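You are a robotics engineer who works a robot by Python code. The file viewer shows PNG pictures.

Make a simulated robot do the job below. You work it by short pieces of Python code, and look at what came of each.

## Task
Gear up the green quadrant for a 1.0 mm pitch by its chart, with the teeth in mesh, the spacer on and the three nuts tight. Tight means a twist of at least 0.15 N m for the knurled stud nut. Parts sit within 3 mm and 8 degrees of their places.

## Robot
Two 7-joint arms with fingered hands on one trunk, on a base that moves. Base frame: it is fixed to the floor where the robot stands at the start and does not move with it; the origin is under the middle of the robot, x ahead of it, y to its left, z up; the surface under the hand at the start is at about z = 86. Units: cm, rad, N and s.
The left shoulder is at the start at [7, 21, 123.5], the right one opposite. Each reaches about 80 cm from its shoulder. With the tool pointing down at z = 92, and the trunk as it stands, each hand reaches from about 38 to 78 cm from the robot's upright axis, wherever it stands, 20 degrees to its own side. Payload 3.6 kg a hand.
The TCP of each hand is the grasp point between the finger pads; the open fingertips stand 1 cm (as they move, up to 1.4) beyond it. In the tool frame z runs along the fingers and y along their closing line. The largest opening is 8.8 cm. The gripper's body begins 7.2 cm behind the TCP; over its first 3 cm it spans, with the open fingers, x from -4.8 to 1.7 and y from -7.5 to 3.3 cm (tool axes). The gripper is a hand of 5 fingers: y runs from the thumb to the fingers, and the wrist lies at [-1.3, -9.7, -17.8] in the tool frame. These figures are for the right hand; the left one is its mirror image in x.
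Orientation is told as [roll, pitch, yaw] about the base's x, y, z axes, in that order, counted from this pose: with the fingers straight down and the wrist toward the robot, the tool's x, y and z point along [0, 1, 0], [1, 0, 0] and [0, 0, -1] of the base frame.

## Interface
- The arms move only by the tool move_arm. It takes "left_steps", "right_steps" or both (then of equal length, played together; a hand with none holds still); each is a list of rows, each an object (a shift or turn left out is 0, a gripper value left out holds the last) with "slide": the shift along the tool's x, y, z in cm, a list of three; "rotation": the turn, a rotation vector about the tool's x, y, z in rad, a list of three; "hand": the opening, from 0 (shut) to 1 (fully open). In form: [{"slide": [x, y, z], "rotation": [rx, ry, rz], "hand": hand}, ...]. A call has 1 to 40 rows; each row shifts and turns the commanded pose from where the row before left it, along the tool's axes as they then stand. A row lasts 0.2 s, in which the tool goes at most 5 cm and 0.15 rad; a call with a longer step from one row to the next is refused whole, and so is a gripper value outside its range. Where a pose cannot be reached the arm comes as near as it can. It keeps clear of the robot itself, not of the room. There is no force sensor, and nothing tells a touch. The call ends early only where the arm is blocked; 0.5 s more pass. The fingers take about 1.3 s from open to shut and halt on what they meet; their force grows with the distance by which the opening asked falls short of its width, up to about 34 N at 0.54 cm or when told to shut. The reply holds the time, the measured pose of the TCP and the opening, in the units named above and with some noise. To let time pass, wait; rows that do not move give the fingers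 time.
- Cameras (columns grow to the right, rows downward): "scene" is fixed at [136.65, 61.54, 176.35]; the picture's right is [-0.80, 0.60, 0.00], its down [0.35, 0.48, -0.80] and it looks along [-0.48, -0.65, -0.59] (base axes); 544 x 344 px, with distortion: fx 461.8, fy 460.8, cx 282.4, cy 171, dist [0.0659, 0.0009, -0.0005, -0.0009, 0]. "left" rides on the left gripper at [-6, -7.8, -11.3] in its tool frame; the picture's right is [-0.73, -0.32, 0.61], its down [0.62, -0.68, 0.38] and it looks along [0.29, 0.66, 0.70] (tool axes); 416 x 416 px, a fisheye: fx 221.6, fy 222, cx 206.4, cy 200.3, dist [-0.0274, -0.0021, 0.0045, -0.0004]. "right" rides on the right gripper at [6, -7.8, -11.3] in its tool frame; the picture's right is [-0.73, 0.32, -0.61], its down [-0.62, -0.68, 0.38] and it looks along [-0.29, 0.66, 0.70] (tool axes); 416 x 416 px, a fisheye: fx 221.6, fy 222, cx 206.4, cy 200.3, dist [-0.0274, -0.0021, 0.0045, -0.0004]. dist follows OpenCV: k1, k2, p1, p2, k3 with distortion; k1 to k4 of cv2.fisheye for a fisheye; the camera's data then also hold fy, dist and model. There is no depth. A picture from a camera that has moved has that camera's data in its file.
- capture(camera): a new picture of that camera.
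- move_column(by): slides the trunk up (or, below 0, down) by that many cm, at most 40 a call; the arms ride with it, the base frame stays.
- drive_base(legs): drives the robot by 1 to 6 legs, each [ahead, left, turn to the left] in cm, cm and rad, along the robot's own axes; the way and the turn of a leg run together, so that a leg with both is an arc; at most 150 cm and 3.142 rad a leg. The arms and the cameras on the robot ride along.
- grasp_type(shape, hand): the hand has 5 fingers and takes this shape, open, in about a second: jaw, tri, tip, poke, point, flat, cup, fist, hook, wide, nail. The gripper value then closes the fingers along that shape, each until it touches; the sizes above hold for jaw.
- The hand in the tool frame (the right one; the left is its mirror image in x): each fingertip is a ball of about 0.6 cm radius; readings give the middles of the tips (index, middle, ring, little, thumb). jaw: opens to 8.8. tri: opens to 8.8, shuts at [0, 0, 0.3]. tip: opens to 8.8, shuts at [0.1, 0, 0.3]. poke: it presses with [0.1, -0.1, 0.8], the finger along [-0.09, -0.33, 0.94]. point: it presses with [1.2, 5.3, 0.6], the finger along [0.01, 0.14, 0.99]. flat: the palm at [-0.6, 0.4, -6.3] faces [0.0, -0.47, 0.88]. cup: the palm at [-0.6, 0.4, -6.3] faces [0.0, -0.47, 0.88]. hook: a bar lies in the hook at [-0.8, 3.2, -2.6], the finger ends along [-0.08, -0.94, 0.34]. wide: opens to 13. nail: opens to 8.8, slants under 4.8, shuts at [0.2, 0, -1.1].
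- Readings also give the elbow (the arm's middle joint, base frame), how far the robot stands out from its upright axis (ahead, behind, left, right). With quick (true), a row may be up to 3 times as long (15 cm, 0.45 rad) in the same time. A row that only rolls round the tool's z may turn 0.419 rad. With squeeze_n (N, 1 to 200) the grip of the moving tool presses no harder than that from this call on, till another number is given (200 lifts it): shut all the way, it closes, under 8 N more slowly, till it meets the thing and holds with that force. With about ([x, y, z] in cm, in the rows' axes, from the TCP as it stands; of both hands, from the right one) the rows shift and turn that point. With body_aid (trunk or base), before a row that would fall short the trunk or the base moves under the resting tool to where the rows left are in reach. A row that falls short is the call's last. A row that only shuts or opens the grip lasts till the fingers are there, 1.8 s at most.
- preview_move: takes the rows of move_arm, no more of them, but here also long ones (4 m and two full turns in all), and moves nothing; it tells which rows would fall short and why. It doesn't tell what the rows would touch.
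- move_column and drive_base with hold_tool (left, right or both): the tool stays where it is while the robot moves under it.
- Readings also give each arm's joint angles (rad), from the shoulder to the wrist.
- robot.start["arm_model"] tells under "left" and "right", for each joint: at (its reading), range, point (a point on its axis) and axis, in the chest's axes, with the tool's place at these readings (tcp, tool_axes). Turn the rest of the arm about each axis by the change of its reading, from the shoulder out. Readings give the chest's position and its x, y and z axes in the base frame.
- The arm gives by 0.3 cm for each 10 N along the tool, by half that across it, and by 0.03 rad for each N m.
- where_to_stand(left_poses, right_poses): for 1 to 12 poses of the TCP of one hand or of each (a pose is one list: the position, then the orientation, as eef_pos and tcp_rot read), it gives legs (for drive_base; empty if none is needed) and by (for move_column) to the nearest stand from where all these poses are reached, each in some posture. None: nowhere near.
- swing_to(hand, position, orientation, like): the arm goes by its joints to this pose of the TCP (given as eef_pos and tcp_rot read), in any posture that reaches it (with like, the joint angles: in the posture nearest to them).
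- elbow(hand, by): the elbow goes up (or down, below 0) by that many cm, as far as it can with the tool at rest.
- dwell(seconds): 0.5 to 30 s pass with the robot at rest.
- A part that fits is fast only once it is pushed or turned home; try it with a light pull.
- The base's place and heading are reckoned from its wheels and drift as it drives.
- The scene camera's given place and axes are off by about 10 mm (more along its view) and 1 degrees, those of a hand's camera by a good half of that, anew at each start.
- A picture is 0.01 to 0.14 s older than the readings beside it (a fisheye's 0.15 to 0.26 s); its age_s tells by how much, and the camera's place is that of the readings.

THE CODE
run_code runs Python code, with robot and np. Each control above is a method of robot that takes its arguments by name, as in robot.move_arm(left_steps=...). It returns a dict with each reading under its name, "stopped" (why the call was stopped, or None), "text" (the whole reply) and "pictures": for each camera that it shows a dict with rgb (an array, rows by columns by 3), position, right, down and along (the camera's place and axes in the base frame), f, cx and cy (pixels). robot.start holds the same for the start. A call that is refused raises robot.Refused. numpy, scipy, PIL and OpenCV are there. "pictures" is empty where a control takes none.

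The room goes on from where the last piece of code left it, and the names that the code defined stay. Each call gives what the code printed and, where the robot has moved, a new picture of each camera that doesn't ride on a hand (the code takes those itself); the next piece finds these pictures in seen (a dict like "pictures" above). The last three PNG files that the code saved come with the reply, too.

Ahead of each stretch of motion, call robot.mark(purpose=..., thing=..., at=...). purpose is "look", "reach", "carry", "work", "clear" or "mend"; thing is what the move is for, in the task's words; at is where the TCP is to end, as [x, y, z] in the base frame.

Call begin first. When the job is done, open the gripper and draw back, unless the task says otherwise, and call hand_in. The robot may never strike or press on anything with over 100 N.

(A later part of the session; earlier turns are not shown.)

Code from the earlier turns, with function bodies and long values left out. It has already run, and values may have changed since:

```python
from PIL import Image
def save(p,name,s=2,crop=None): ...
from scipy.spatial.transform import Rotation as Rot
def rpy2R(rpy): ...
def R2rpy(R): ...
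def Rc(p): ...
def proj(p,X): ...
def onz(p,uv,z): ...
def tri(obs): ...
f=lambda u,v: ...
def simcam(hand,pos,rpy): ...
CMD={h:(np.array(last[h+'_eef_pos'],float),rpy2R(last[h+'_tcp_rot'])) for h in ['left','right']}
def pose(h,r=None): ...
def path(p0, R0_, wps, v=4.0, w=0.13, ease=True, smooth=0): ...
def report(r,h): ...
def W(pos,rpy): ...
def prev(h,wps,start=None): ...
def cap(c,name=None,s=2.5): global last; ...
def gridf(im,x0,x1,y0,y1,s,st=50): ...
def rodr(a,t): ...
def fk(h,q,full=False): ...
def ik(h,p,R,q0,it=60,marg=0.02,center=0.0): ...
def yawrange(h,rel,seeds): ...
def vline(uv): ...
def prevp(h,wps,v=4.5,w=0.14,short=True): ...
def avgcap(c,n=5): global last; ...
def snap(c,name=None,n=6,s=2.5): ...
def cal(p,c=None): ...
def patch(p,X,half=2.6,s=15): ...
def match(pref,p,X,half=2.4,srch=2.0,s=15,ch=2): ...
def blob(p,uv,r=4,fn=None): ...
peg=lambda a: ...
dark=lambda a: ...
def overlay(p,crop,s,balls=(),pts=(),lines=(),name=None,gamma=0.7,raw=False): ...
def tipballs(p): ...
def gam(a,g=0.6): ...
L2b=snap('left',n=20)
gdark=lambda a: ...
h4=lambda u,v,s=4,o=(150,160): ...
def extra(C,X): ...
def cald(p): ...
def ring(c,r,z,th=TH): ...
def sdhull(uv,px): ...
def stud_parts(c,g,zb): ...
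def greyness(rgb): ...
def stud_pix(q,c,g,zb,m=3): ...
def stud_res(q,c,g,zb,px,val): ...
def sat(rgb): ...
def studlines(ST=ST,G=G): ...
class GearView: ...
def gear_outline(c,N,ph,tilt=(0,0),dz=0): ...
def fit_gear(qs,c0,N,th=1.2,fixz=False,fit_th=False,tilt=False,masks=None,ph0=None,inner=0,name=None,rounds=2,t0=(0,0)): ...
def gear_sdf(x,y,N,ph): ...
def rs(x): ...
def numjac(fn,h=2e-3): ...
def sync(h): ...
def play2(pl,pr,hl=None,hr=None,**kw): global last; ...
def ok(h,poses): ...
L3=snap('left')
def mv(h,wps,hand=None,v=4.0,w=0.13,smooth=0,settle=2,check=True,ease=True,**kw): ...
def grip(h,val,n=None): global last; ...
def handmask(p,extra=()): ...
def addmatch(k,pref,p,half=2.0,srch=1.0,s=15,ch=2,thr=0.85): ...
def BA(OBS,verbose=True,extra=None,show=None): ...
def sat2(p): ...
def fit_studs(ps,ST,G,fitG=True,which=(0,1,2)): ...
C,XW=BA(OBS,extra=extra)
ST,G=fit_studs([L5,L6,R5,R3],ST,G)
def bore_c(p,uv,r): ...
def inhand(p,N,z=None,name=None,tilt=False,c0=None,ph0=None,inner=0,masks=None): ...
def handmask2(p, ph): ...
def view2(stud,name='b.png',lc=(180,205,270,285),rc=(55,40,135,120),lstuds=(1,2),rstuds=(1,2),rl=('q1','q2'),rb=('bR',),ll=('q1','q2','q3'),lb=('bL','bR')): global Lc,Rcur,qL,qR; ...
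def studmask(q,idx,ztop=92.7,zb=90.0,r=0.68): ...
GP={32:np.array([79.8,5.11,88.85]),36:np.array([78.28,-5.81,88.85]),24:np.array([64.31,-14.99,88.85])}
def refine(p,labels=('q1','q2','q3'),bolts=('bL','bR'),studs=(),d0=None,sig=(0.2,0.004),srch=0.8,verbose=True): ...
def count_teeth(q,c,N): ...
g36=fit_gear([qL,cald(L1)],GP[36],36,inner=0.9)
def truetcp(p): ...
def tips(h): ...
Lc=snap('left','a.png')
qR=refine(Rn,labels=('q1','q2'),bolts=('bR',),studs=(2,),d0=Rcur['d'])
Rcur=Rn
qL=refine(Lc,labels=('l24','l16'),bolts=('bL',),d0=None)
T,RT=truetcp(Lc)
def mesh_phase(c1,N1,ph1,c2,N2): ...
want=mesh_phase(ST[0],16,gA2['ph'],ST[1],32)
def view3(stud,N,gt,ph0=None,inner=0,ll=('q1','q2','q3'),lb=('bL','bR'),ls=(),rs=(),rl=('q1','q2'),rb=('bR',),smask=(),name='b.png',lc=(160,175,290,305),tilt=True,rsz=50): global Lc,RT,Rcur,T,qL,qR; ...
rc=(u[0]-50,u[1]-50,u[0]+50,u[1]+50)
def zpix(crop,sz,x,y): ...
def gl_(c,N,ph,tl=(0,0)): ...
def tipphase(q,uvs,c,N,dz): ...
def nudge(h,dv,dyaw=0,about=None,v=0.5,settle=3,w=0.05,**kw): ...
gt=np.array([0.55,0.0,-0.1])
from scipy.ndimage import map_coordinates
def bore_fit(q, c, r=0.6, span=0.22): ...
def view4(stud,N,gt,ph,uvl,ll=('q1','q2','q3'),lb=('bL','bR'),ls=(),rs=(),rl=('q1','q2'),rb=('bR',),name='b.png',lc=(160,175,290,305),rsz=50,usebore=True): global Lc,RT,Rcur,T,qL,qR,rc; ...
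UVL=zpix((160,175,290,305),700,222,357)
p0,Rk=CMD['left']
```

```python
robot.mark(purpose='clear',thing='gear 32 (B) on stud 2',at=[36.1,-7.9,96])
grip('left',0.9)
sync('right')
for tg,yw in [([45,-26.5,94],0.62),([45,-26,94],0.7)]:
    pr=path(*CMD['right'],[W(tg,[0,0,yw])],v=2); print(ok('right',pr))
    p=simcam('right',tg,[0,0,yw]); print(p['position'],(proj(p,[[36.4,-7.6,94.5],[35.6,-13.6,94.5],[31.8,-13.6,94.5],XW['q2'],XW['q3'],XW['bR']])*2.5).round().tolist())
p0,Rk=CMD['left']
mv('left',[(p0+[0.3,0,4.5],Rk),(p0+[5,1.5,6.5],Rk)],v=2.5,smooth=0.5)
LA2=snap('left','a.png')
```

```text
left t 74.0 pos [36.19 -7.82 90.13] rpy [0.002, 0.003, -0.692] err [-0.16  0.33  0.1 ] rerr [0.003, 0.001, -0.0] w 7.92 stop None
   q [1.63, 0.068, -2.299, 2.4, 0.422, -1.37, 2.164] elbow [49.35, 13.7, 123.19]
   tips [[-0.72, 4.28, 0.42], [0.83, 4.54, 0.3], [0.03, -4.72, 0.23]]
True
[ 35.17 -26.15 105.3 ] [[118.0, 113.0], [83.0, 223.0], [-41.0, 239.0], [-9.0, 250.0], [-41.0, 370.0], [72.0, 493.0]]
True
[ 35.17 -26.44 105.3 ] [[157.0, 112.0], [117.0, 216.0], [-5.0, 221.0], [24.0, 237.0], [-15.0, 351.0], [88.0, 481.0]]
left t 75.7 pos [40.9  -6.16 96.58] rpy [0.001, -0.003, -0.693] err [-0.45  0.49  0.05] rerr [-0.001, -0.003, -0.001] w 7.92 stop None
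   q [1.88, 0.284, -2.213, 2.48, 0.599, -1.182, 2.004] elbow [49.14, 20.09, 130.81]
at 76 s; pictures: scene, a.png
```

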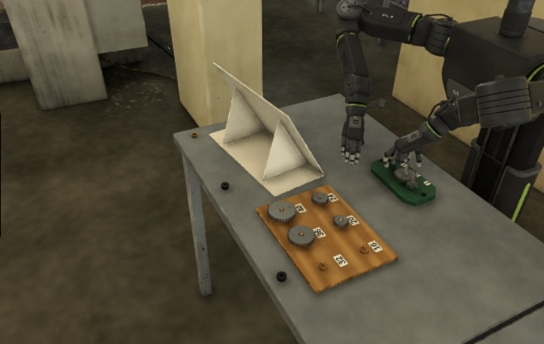

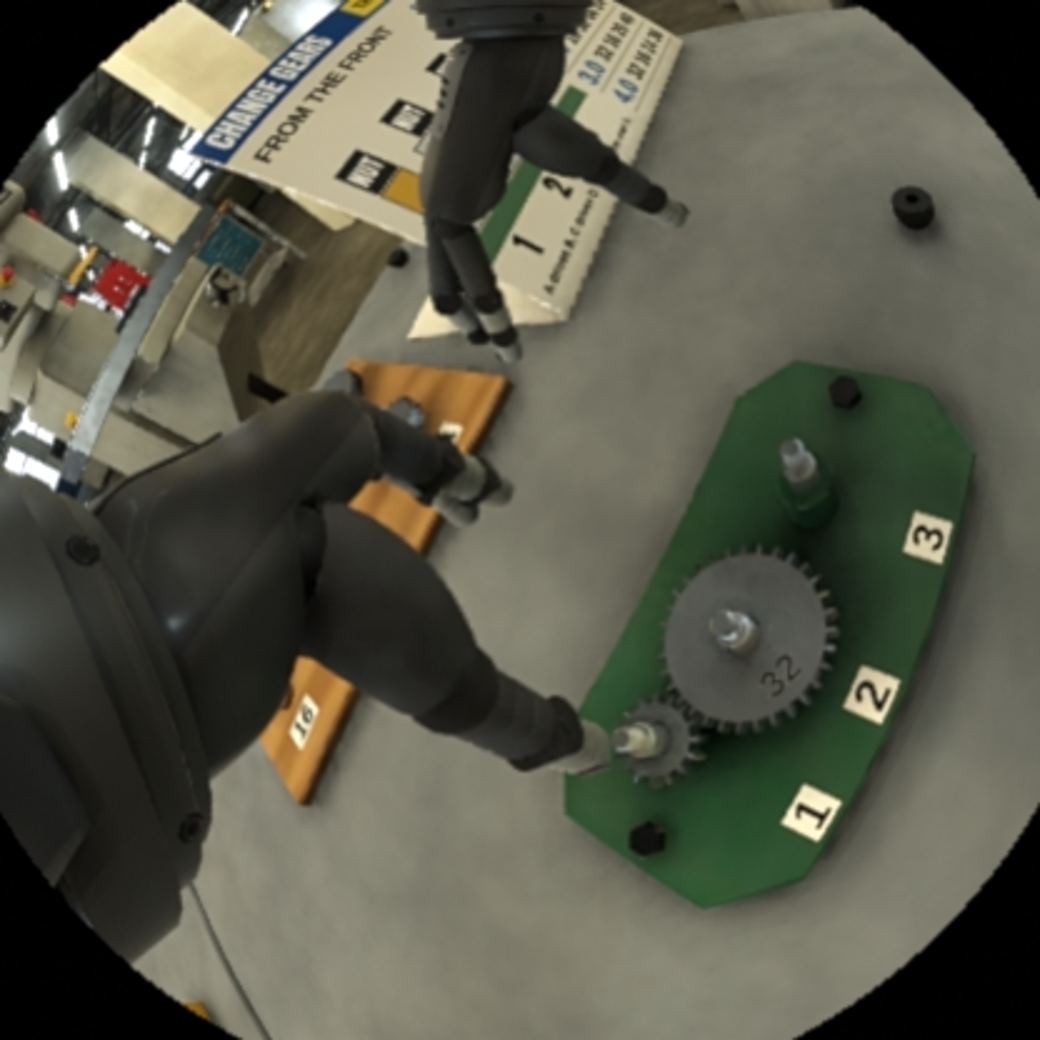

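```python
qL=refine(LA2,studs=(2,)); Rn=snap('right',n=10); qR=refine(Rn,labels=('q1','q2'),bolts=('bR',),studs=(2,),d0=Rcur['d']); Rcur=Rn
gB=fit_gear([qL,qR],[*ST[1],90.05],32,masks=[studmask(qL,[0,1,2]),studmask(qR,[0,1,2])],tilt=False); print(gB)
for tg,yw in [([43,-25.5,94],0.8),([43,-25.5,94],0.72),([43.5,-25.5,94],0.65)]:
    pr=path(*CMD['right'],[W(tg,[0,0,yw])],v=2)
    p=simcam('right',tg,[0,0,yw]); print(p['position'],(proj(p,[[36.4,-7.6,94.5],[35.6,-13.6,94.5],[31.8,-13.6,94.5],XW['q2'],XW['q3'],XW['bR']])*2.5).round().tolist())
    if ok('right',pr): print('take',tg,yw); break
sync('left')
pl=path(*CMD['left'],[W([54,-7,96.5],[0,0,-0.75]),W([62.5,-13,95],[0,0,-0.9]),W([64.31,-14.99,92.5],[0,0,-0.9])],smooth=0.7,v=3.5); pl+=[pl[-1]]*2
if ok('left',pl):
    robot.mark(purpose='reach',thing='gear 24 (C)',at=[64.31,-14.99,88.55])
    play2(pl,pr,hl=0.78)
    Lc=snap('left','a.png'); Rn=snap('right','b.png',n=10)
```

```text
refine left ['q1', 'q2', 'q3', 'bL', 'bR'] shift(world) [0.07 0.06 0.  ] [ 0.3  2.7 -0.4] res [[-0.1, 0.1], [-0.0, -0.2], [0.1, -0.4], [0.0, 0.1], [0.1, 0.2]]
refine right ['q1', 'q2', 'bR'] shift(world) [-0.14 -0.02  0.07] [ 1.9 -1.7 -1. ] res [[0.0, -0.1], [0.0, 0.1], [-0.1, 0.1]]
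{'c': array([36.43, -7.6 , 89.96]), 'ph': np.float64(0.09587187868233335), 'th': np.float64(1.2), 'tilt': array([0., 0.]), 'rms': np.float64(9.563494337757714)}
[ 33.26 -26.92 105.3 ] [[254.0, 121.0], [222.0, 215.0], [101.0, 203.0], [106.0, 225.0], [64.0, 329.0], [163.0, 464.0]]
take [43, -25.5, 94] 0.8
left t 78.2 pos [ 64.58 -15.36  92.4 ] rpy [0.005, 0.002, -0.903] err [ 0.27 -0.37 -0.1 ] rerr [0.005, -0.003, -0.003] w 6.66 stop None
   q [1.644, 0.206, -2.11, 1.405, 1.23, -0.524, 0.792] elbow [50.18, 17.57, 123.94]
right t 78.2 pos [ 42.88 -25.24  94.18] rpy [0.003, 0.001, 0.794] err [-0.12  0.26  0.18] rerr [0.001, 0.003, -0.006] w 8.77 stop None
   q [1.829, 1.236, -2.304, 2.311, -2.002, 0.52, -2.908] elbow [18.83, -51.97, 124.45]
at 78 s; pictures: scene, a.png, b.png
```

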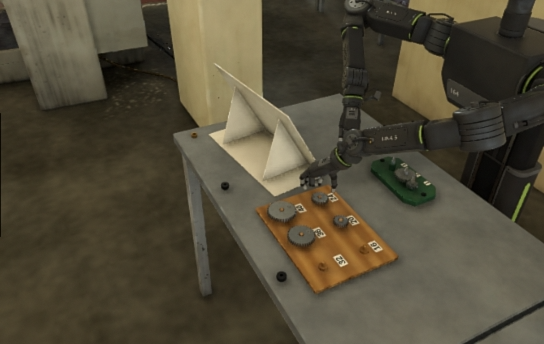

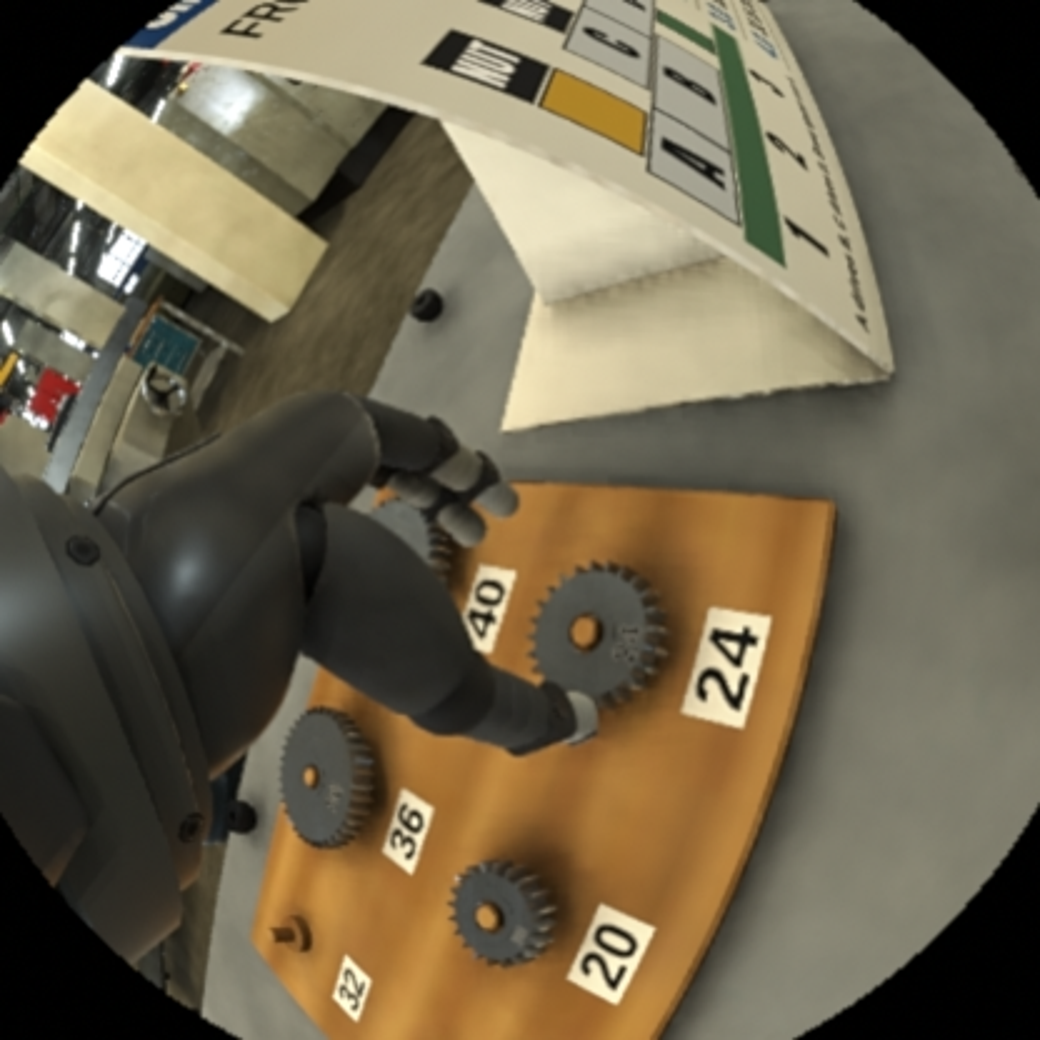

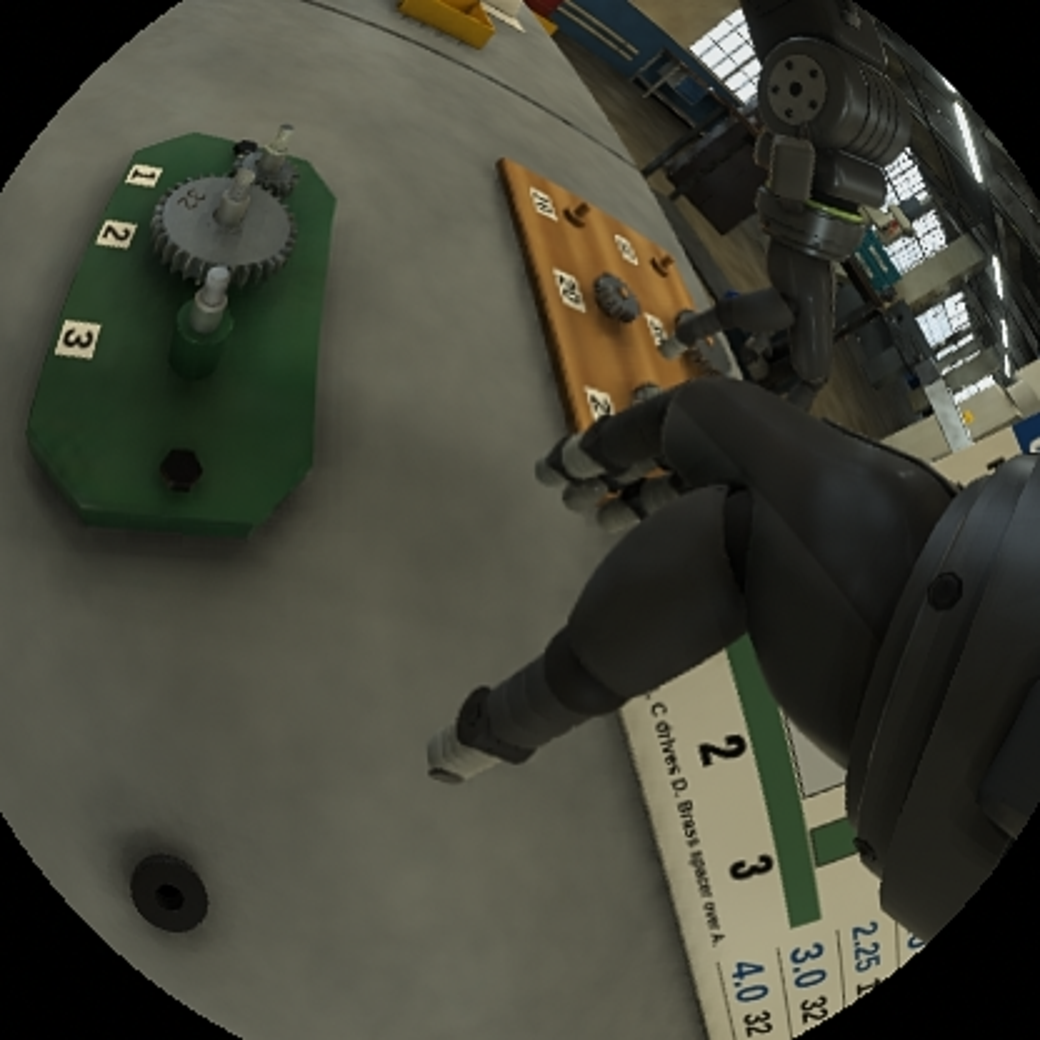

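```python
qR=refine(Rn,labels=('q1','q2','q3','l16','l20'),bolts=('bR',),studs=(),d0=Rcur['d']); Rcur=Rn
qL=refine(Lc,labels=('l20','l24','l36','l32'),bolts=()); T,RT=truetcp(Lc); LC0=Lc
g24=fit_gear([qL,cald(L3),cald(L2b)],GP[24],24,inner=0.9,masks=[handmask2(Lc,Lc),None,None]); print(g24,T)
g=fit_gear([qL],[*g24['c'][:2],88.85],24,inner=0.9,fixz=True,masks=[handmask2(Lc,Lc)],ph0=g24['ph']); print(g)
want=np.array([g['c'][0],g['c'][1],88.55])-RT@[0.05,0,0]; dv=want-T; print(dv)
p0,Rk=CMD['left']
mv('left',[(p0+dv*[1,1,0.4],Rk),(p0+dv,Rk)],v=1.2,settle=2)
Lc=snap('left','a.png'); qL=refine(Lc,labels=('l20','l24','l36'),bolts=(),d0=LC0['d']); T,RT=truetcp(Lc)
g=fit_gear([qL],[*g24['c'][:2],88.85],24,inner=0.9,fixz=True,masks=[handmask2(Lc,Lc)],ph0=g24['ph']); print(g,T,RT.T@(g['c']-T))
```

```text
refine right ['q1', 'q2', 'q3', 'bR'] shift(world) [-0.14 -0.09 -0.04] [ 1.7  0.7 -2.5] res [[-0.0, -0.1], [0.1, 0.1], [-0.0, 0.0], [-0.3, -0.0]]
refine left ['l20', 'l24', 'l36', 'l32'] shift(world) [ 0.05  0.09 -0.06] [ 0.1 -1.4 -0.5] res [[-0.1, -0.2], [0.1, 0.0], [-0.1, 0.2], [0.1, -0.0]]
{'c': array([ 64.27, -14.94,  88.87]), 'ph': np.float64(0.12075908172244283), 'th': np.float64(1.2), 'tilt': array([0., 0.]), 'rms': np.float64(9.453994674065738)} [ 64.65 -15.27  92.35]
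{'c': array([ 64.23, -14.94,  88.85]), 'ph': np.float64(0.12944664537869507), 'th': np.float64(1.2), 'tilt': array([0., 0.]), 'rms': np.float64(10.26421553511341)}
[-0.45  0.3  -3.8 ]
left t 79.7 pos [ 64.11 -15.06  88.78] rpy [0.005, 0.002, -0.903] err [ 0.25 -0.37  0.08] rerr [0.005, -0.003, -0.003] w 6.7 stop None
   q [1.513, 0.218, -2.053, 1.368, 1.094, -0.538, 0.81] elbow [49.96, 17.77, 120.38]
refine left ['l20', 'l24', 'l36'] shift(world) [-0.06  0.03 -0.13] [ 1.2 -2.5  0.1] res [[-0.0, -0.2], [0.1, 0.0], [-0.1, 0.1]]
{'c': array([ 64.21, -15.05,  88.85]), 'ph': np.float64(0.08576283285618136), 'th': np.float64(1.2), 'tilt': array([0., 0.]), 'rms': np.float64(11.136609616504973)} [ 64.08 -15.01  88.68] [ 0.08  0.11 -0.17]
at 80 s; pictures: scene, a.png
```

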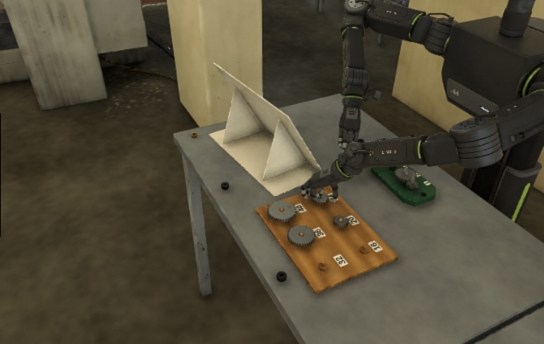

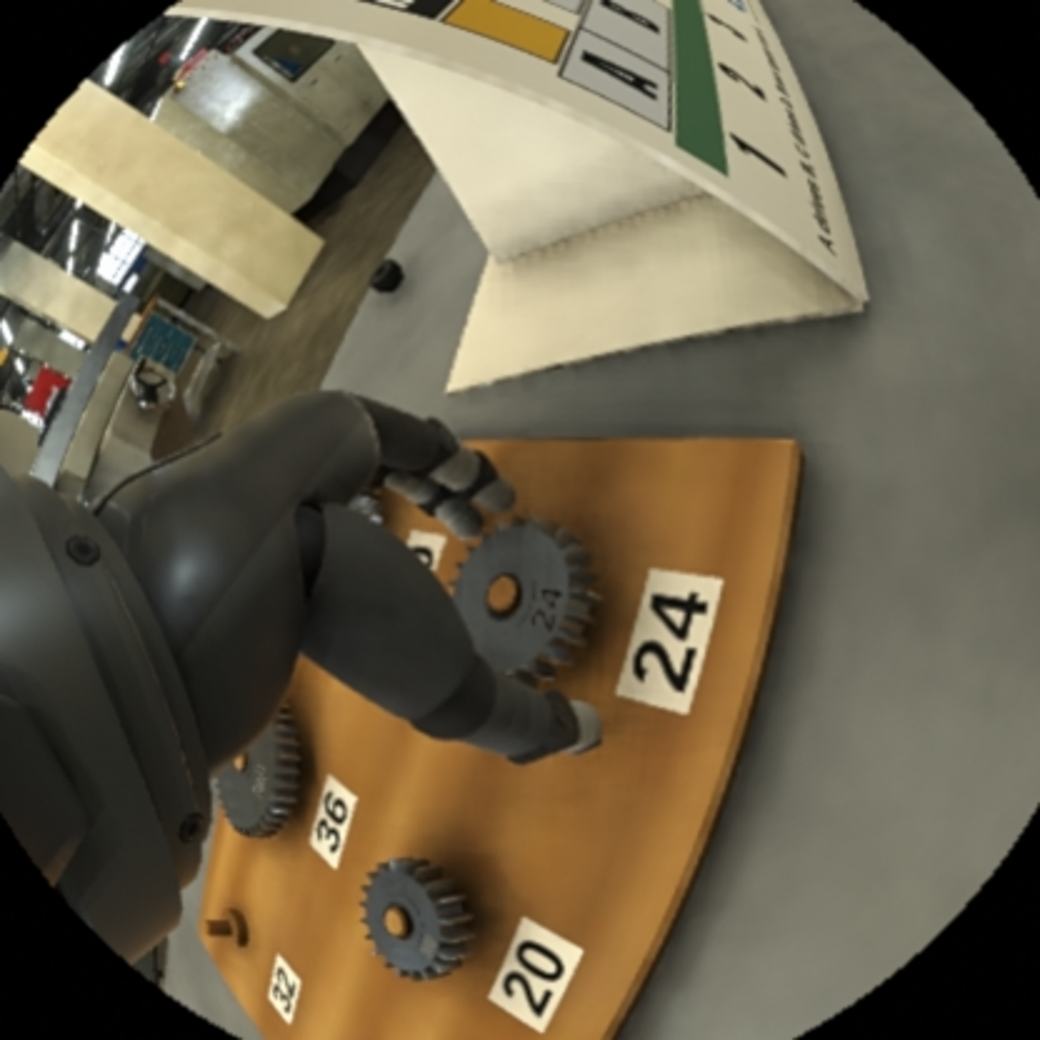

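```python
nudge('left',[0.05,-0.03,-0.15],settle=0,verbose=False)
grip('left',0,20)
robot.mark(purpose='carry',thing='gear 24 (C) to stud 2',at=[36.44,-7.59,91.2])
p0,Rk=CMD['left']
mv('left',[(p0,Rk),(p0+[0,0,2.4],Rk)],v=0.6,settle=2); tips('left')
Lc=snap('left','a.png'); qL=refine(Lc,labels=('l20','l24','l36'),bolts=(),d0=LC0['d']); T,RT=truetcp(Lc)
g=fit_gear([qL],T+RT@[0.05,0.05,-0.3],24,fixz=True,tilt=True,masks=[handmask2(Lc,Lc)],name='b.png'); print(g,T,RT.T@(g['c']-T))
```

```text
left t 81.9 pos [ 64.11 -15.03  88.43] rpy [0.005, 0.002, -0.903] err [ 0.2  -0.31 -0.12] rerr [0.005, -0.003, -0.003] w 4.4 stop None
   q [1.51, 0.218, -2.053, 1.363, 1.094, -0.534, 0.806] elbow [50.0, 17.7, 120.16]
   tips [[-0.78, 2.9, 0.24], [0.76, 2.92, 0.33], [0.0, -2.65, 0.24]]
left t 83.7 pos [ 64.04 -14.95  90.82] rpy [0.005, 0.002, -0.903] err [ 0.13 -0.23 -0.13] rerr [0.005, -0.003, -0.003] w 3.87 stop None
   q [1.557, 0.244, -2.033, 1.417, 1.126, -0.571, 0.796] elbow [50.02, 18.49, 121.66]
   w 3.87 tips [[-0.84, 2.74, 0.34], [0.66, 2.76, 0.3], [0.03, -2.62, 0.21]]
refine left ['l20', 'l24', 'l36'] shift(world) [-0.02 -0.04 -0.13] [ 0.3 -1.9  1. ] res [[-0.0, -0.2], [0.1, 0.0], [-0.1, 0.2]]
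{'c': array([ 64.3 , -14.87,  91.01]), 'ph': np.float64(0.15503628495242283), 'th': np.float64(1.2), 'tilt': array([-0.14,  0.07]), 'rms': np.float64(13.620469410419519)} [ 64.05 -14.98  90.71] [ 0.27  0.07 -0.3 ]
at 84 s; pictures: scene, a.png, b.png
```

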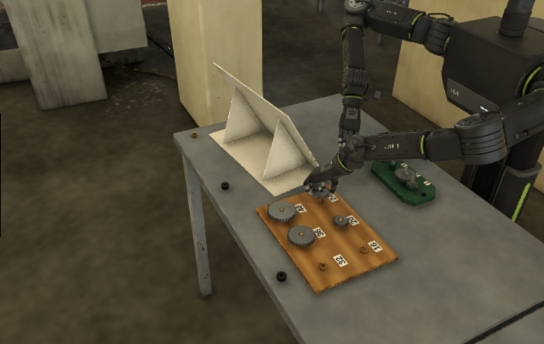

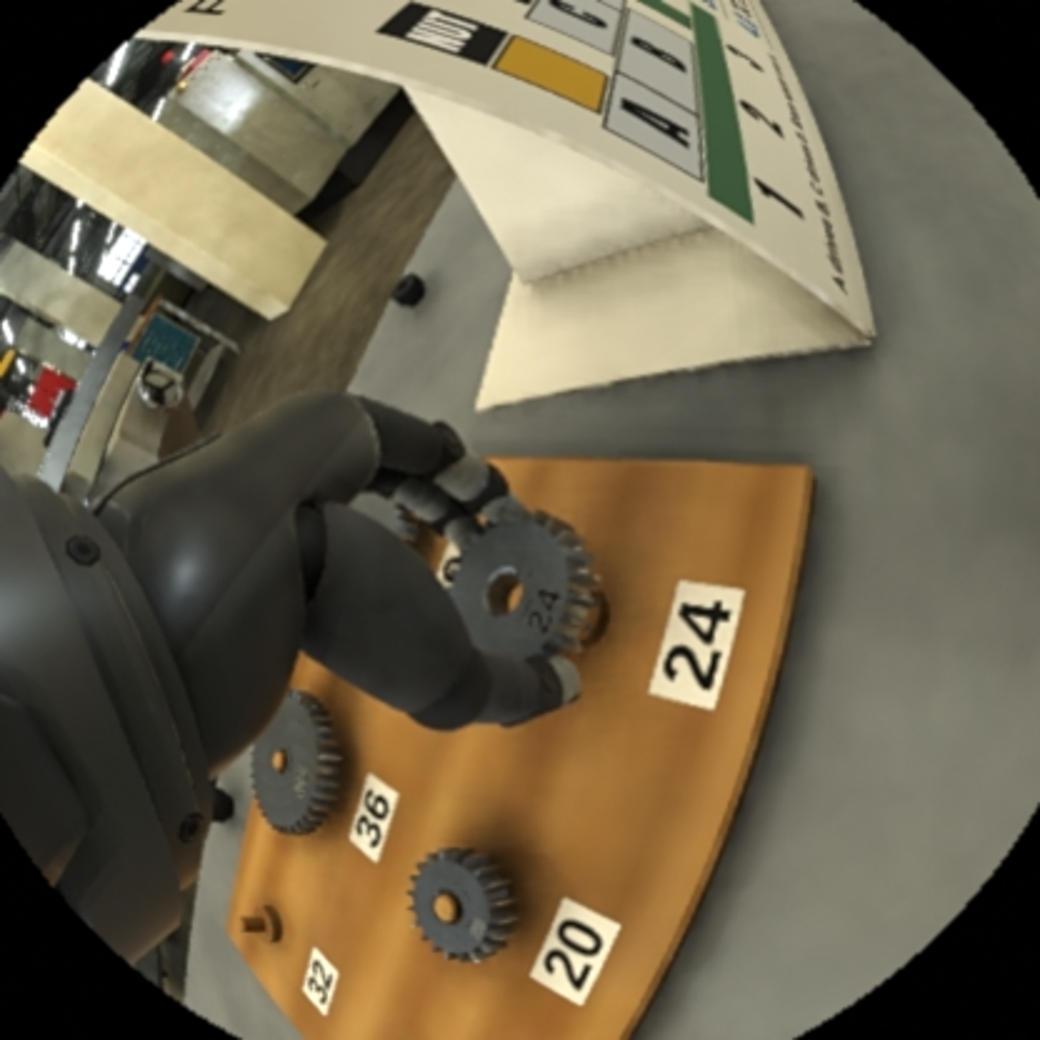

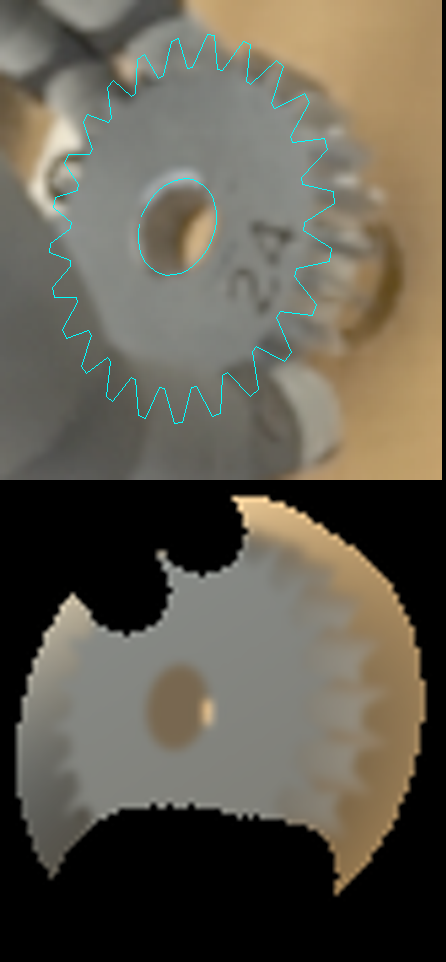

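```python
gt=np.array([0.2,0.05,-0.25]); Rg=rpy2R([0,0,-0.72]); tgt=np.array([ST[1][0],ST[1][1],94.4])-Rg@gt
sync('left'); p0=CMD['left'][0]
mv('left',[W([62.5,-13,93.2],[0,0,-0.88]),W([53,-8,94.5],[0,0,-0.8]),(np.array([tgt[0]+2,tgt[1],95.0]),Rg),(tgt,Rg)],v=3,smooth=0.7,settle=3)
UVL=np.array(f(505,596))
c=view4(1,24,gt,0.0,UVL,ls=(2,),rl=('q1','q2','q3'))
```

```text
left t 87.0 pos [36.23 -7.76 94.29] rpy [-0.001, -0.002, -0.72] err [-0.04 -0.05  0.14] rerr [-0.002, -0.001, -0.0] w 3.81 stop None
   q [1.653, 0.183, -2.147, 2.489, 0.52, -1.403, 2.012] elbow [50.01, 16.61, 124.44]
refine left ['q1', 'q2', 'q3', 'bL', 'bR'] shift(world) [ 0.07  0.03 -0.14] [ 0.8  2.7 -1.5] res [[-0.1, 0.0], [-0.0, -0.1], [0.1, -0.4], [-0.1, 0.3], [0.2, -0.2]]
refine right ['q1', 'q2', 'q3', 'bR'] shift(world) [-0.09 -0.08 -0.04] [ 1.   0.6 -2.4] res [[-0.0, -0.1], [0.1, 0.1], [-0.0, 0.0], [-0.3, 0.0]]
by left ray [36.53 -7.61 94.37] [ 0.09 -0.02]
triangulated [36.43 -7.6  94.51] off [-0.01 -0.  ] [array([-0.3, -0. ]), array([-0.2,  0.1])] tool [ 0.22  0.03 -0.4 ]
true tcp [36.26 -7.74 94.12] yaw [-0.002, 0.001, -0.722]
   w 3.81 tips [[-0.76, 2.85, 0.28], [0.66, 2.76, 0.3], [0.03, -2.62, 0.21]]
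at 87 s; pictures: scene, b.png
```

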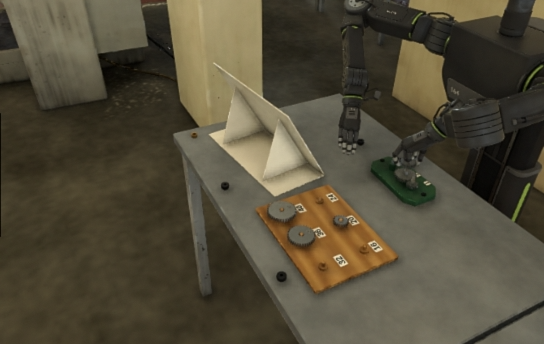

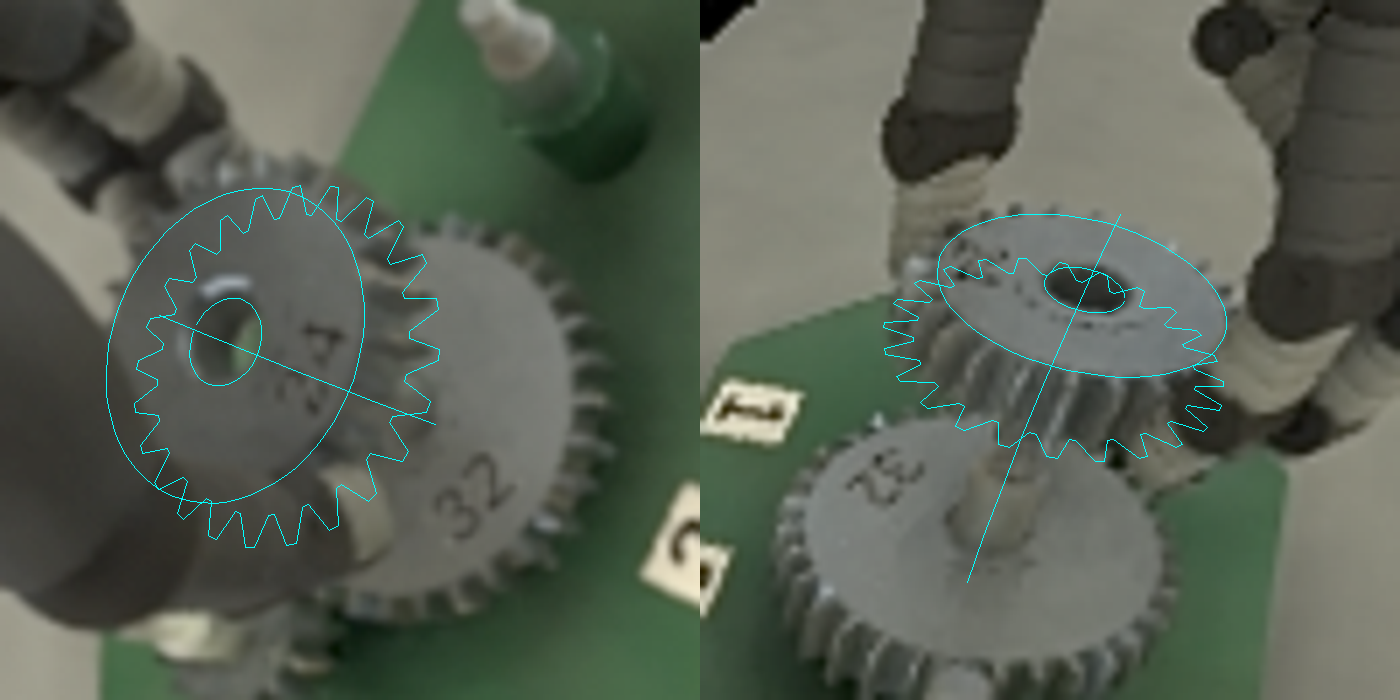

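```python
gt=np.array([0.2,0.05,-0.4]); UVL=zpix((160,175,290,305),700,223,337)
p0,Rk=CMD['left']
mv('left',[(p0+[0,0.06,-0.5],Rk),(p0+[0,0.06,-1.6],Rk)],v=0.5,settle=2)
c=view4(1,24,gt,0.0,UVL,ls=(2,),rl=('q1','q2','q3'),usebore=False)
```

```text
left t 88.5 pos [36.46 -7.71 92.79] rpy [-0.001, -0.002, -0.72] err [ 0.19 -0.06  0.24] rerr [-0.002, -0.001, -0.0] w 3.78 stop None
   q [1.618, 0.173, -2.196, 2.459, 0.461, -1.393, 2.026] elbow [49.9, 16.57, 123.36]
refine left ['q1', 'q2', 'q3', 'bL', 'bR'] shift(world) [ 0.02 -0.2  -0.17] [ 0.2  2.1 -0. ] res [[-0.1, -0.0], [0.0, -0.1], [0.2, -0.4], [-0.5, 0.3], [0.2, -0.5]]
refine right ['q1', 'q2', 'q3', 'bR'] shift(world) [-0.1  -0.14 -0.01] [ 1.5  1.  -2.5] res [[-0.0, -0.1], [0.0, 0.1], [0.0, -0.0], [-0.3, 0.2]]
by left ray [36.53 -7.68 93.  ] [ 0.09 -0.09]
true tcp [36.45 -7.9  92.6 ] yaw [-0.002, -0.0, -0.72]
   w 3.78 tips [[-0.76, 2.85, 0.28], [0.66, 2.76, 0.3], [0.11, -2.59, 0.18]]
at 89 s; pictures: scene, b.png
```

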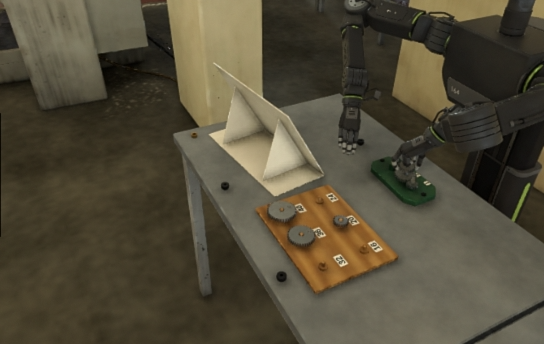

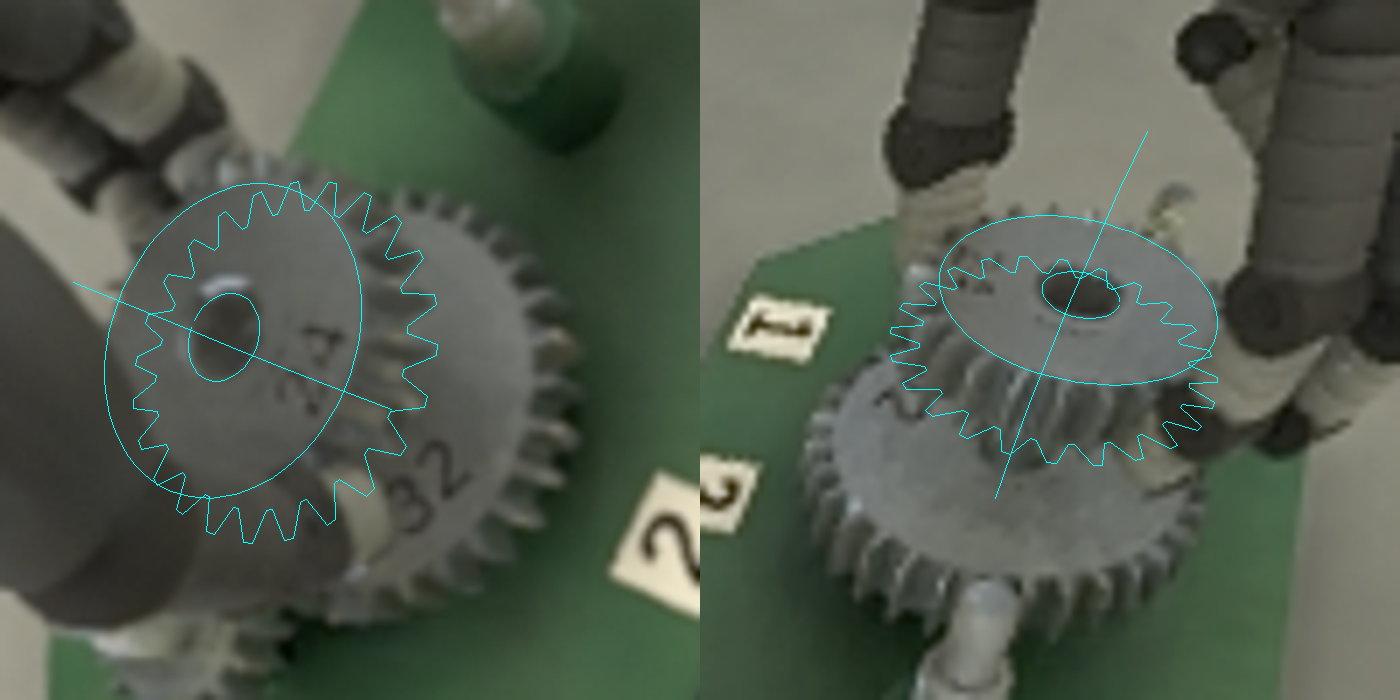

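```python
p0,Rk=CMD['left']
mv('left',[(p0+[-0.08,0.09,-0.3],Rk),(p0+[-0.08,0.09,-1.45],Rk)],v=0.35,settle=2)
c=view4(1,24,gt,0.0,UVL,ls=(),rl=('q1','q2','q3'),usebore=False,lb=('bR',))
```

```text
left t 90.5 pos [36.2  -7.59 91.35] rpy [-0.001, -0.002, -0.72] err [ 0.01 -0.03  0.25] rerr [-0.002, -0.001, -0.0] w 3.79 stop None
   q [1.58, 0.168, -2.227, 2.436, 0.412, -1.396, 2.03] elbow [50.05, 16.42, 122.25]
refine left ['q1', 'q2', 'q3', 'bR'] shift(world) [ 0.01 -0.13  0.13] [ 1.6  0.8 -0.9] res [[-0.0, -0.0], [-0.0, 0.0], [0.0, -0.1], [0.0, 0.6]]
refine right ['q1', 'q2', 'q3', 'bR'] shift(world) [-0.12 -0.11 -0.03] [ 1.3  0.8 -2.5] res [[-0.0, -0.1], [0.1, 0.1], [-0.0, 0.0], [-0.3, 0.0]]
by left ray [36.3  -7.56 91.87] [-0.14  0.04]
true tcp [36.2  -7.71 91.47] yaw [-0.0, -0.0, -0.721]
   w 3.79 tips [[-0.76, 2.85, 0.28], [0.76, 2.83, 0.39], [0.01, -2.59, 0.21]]
at 91 s; pictures: scene, b.png
```

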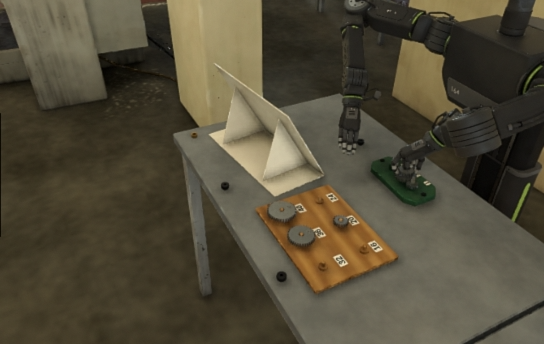

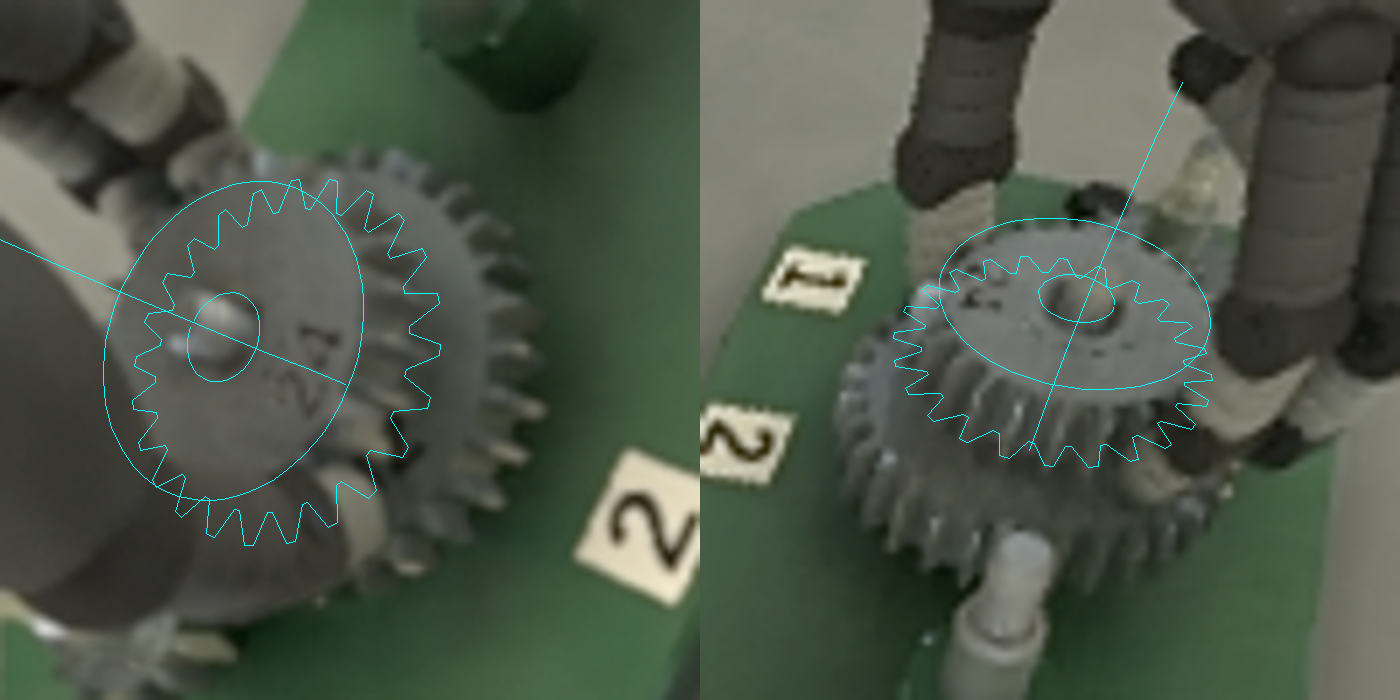

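```python
nudge('left',[0.03,0,-0.2],settle=0,verbose=False)
robot.mark(purpose='clear',thing='gear 24 (C) on stud 2',at=[41,-6.2,96.5])
grip('left',0.72)
p0,Rk=CMD['left']
mv('left',[(p0+[0.3,0,3.8],Rk),(p0+[5,1.0,5.5],Rk)],v=2.5,smooth=0.5)
LA3=snap('left','a.png')
qL=refine(LA3,studs=(2,)); Rn=snap('right',n=10); qR=refine(Rn,labels=('q1','q2','q3'),bolts=('bR',),studs=(),d0=Rcur['d']); Rcur=Rn
def gl2(q,c,N,ph,sz=700,r=60): 
    u=proj(q,np.array(c)-[0,0,.6])[0].astype(int); cr=(u[0]-r,u[1]-r,u[0]+r,u[1]+r); return overlay(q,cr,sz/2/r,lines=gl_(np.array(c),N,ph)[:1]+[gear_outline(c,N,ph,dz=-0.25)],raw=True),cr
a,cr1=gl2(qL,[*ST[1],91.22],24,0.0); b,cr2=gl2(qR,[*ST[1],91.22],24,0.0,r=45)
Image.fromarray(np.hstack([a[:699],b[:699]])).save('b.png')
```

```text
left t 92.7 pos [36.28 -7.67 91.19] rpy [-0.001, -0.002, -0.72] err [ 0.06 -0.11  0.29] rerr [-0.002, -0.001, -0.0] w 6.52 stop None
   q [1.576, 0.169, -2.231, 2.429, 0.407, -1.391, 2.028] elbow [50.03, 16.47, 122.3]
   tips [[-0.67, 3.8, 0.37], [0.76, 3.78, 0.48], [-0.02, -3.85, 0.3]]
left t 94.2 pos [41.3  -6.61 96.51] rpy [-0.004, 0.001, -0.722] err [ 0.08 -0.05  0.11] rerr [-0.002, 0.003, -0.002] w 6.52 stop None
   q [1.813, 0.332, -2.168, 2.461, 0.595, -1.187, 1.902] elbow [49.35, 21.6, 129.05]
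refine left ['q1', 'q2', 'q3', 'bL', 'bR'] shift(world) [-0.12 -0.04 -0.2 ] [ 0.3  1.8 -1.5] res [[-0.1, 0.1], [-0.1, -0.1], [0.0, -0.5], [0.1, 0.2], [0.2, 0.1]]
refine right ['q1', 'q2', 'q3', 'bR'] shift(world) [-0.11 -0.09 -0.02] [ 1.4  1.  -2.5] res [[-0.0, -0.1], [0.1, 0.1], [0.0, -0.0], [-0.3, 0.2]]
at 94 s; pictures: scene, a.png, b.png
```

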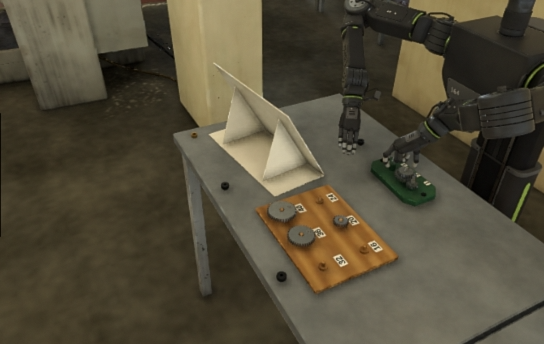

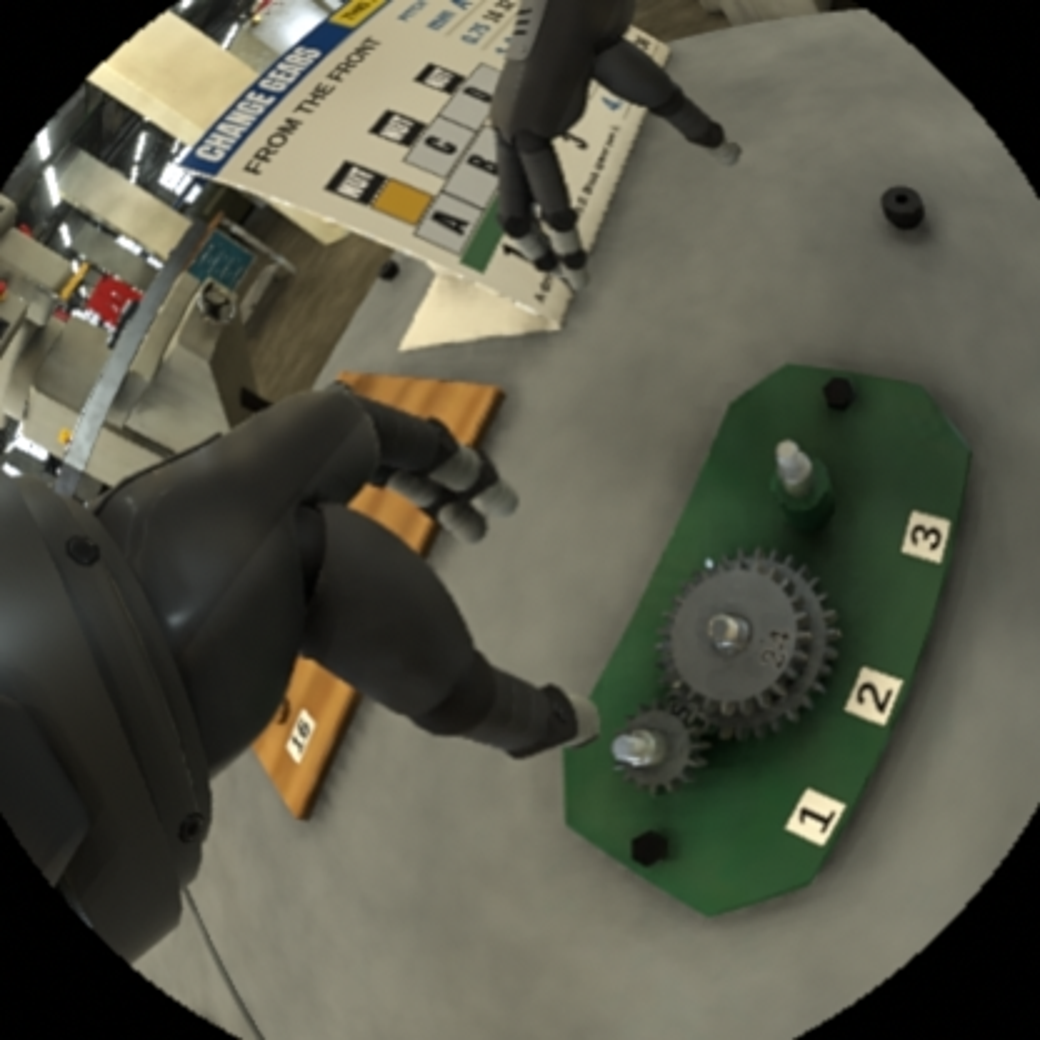

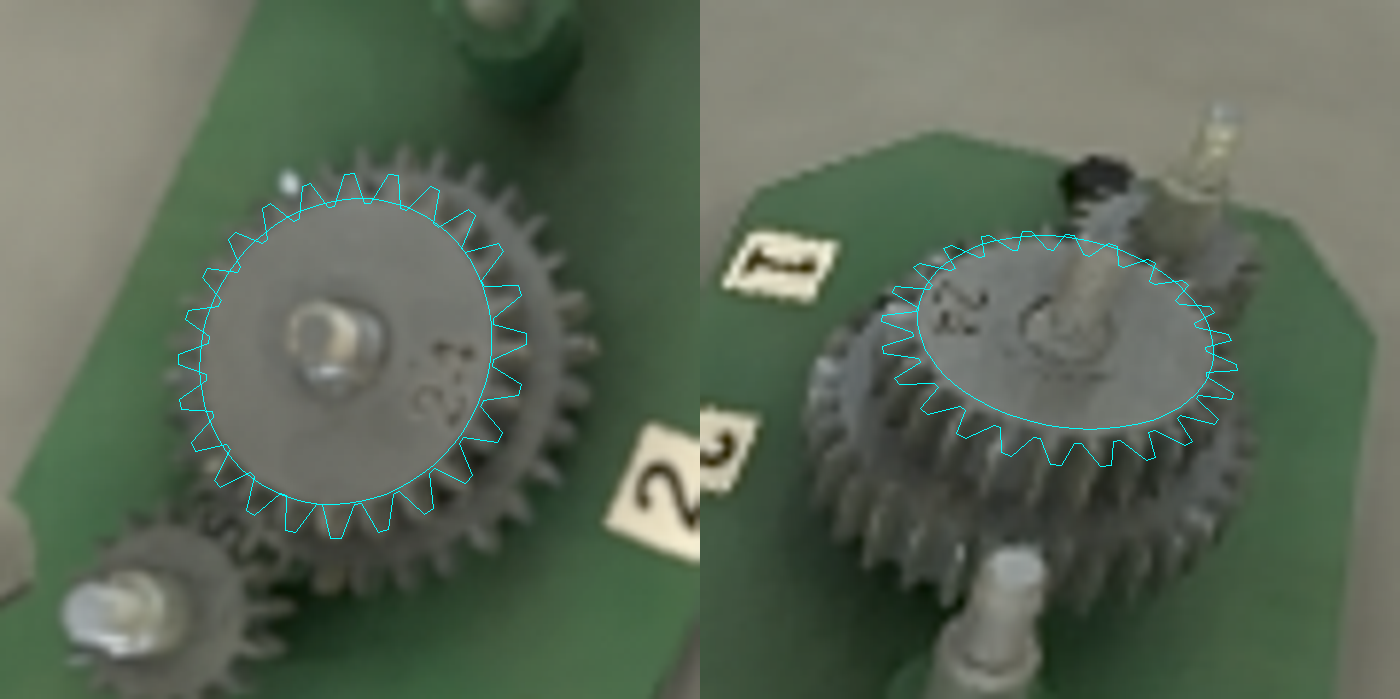

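```python
def ringphase(q,c,N,r,z,a0,a1):
    th=np.linspace(a0,a1,400); uv=proj(q,ring(c,r,z,th)); v=map_coordinates(q['rgb'].astype(float).mean(-1),[uv[:,1],uv[:,0]],order=3)
    A=np.c_[np.cos(N*th),np.sin(N*th),np.vander((th-th.mean()),5)]; w=np.linalg.lstsq(A,v,rcond=None)[0]
    return round((np.arctan2(w[1],w[0])/N)%(2*np.pi/N),3),round(np.hypot(w[0],w[1]),1)
print([ringphase(qL,ST[1],24,r,91.15,2.2,4.6) for r in (2.25,2.35,2.45)],[ringphase(qR,ST[1],24,r,91.15,-2.6,-0.6) for r in (2.25,2.35)])
robot.mark(purpose='reach',thing='gear 36 (D)',at=[78.2,-5.78,88.55])
sync('left')
mv('left',[W([60,-5,97],[0,0,-0.55]),W([76.5,-5.5,95],[0,0,-0.42]),W([78.2,-5.8,91.5],[0,0,-0.4])],hand=1.0,smooth=0.8,v=3.5)
Lc=snap('left','a.png'); qL=refine(Lc,labels=('l32','l36','l40'),bolts=()); T,RT=truetcp(Lc); LD0=Lc
g=fit_gear([qL],[78.2,-5.78,88.87],36,inner=0.9,fixz=True,masks=[handmask2(Lc,Lc)],ph0=g36['ph']); print(g,T)
```

```text
[(np.float64(0.207), np.float64(17.0)), (np.float64(0.208), np.float64(19.5)), (np.float64(0.211), np.float64(18.2))] [(np.float64(0.198), np.float64(14.8)), (np.float64(0.195), np.float64(17.6))]
left t 97.5 pos [78.12 -5.81 91.46] rpy [-0.004, -0.003, -0.398] err [-0.08 -0.01 -0.04] rerr [-0.005, -0.001, 0.002] w 8.62 stop None
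   q [1.539, 0.216, -2.098, 0.958, 1.363, -0.585, 0.817] elbow [50.18, 17.77, 121.05]
refine left ['l32', 'l36', 'l40'] shift(world) [ 0.02  0.23 -0.01] [-0.8  0.2 -0.4] res [[0.1, -0.0], [-0.1, 0.1], [0.0, -0.0]]
{'c': array([78.22, -5.84, 88.87]), 'ph': np.float64(0.03335654021970198), 'th': np.float64(1.2), 'tilt': array([0., 0.]), 'rms': np.float64(9.927454148334231)} [78.14 -5.59 91.45]
at 97 s; pictures: scene, a.png
```

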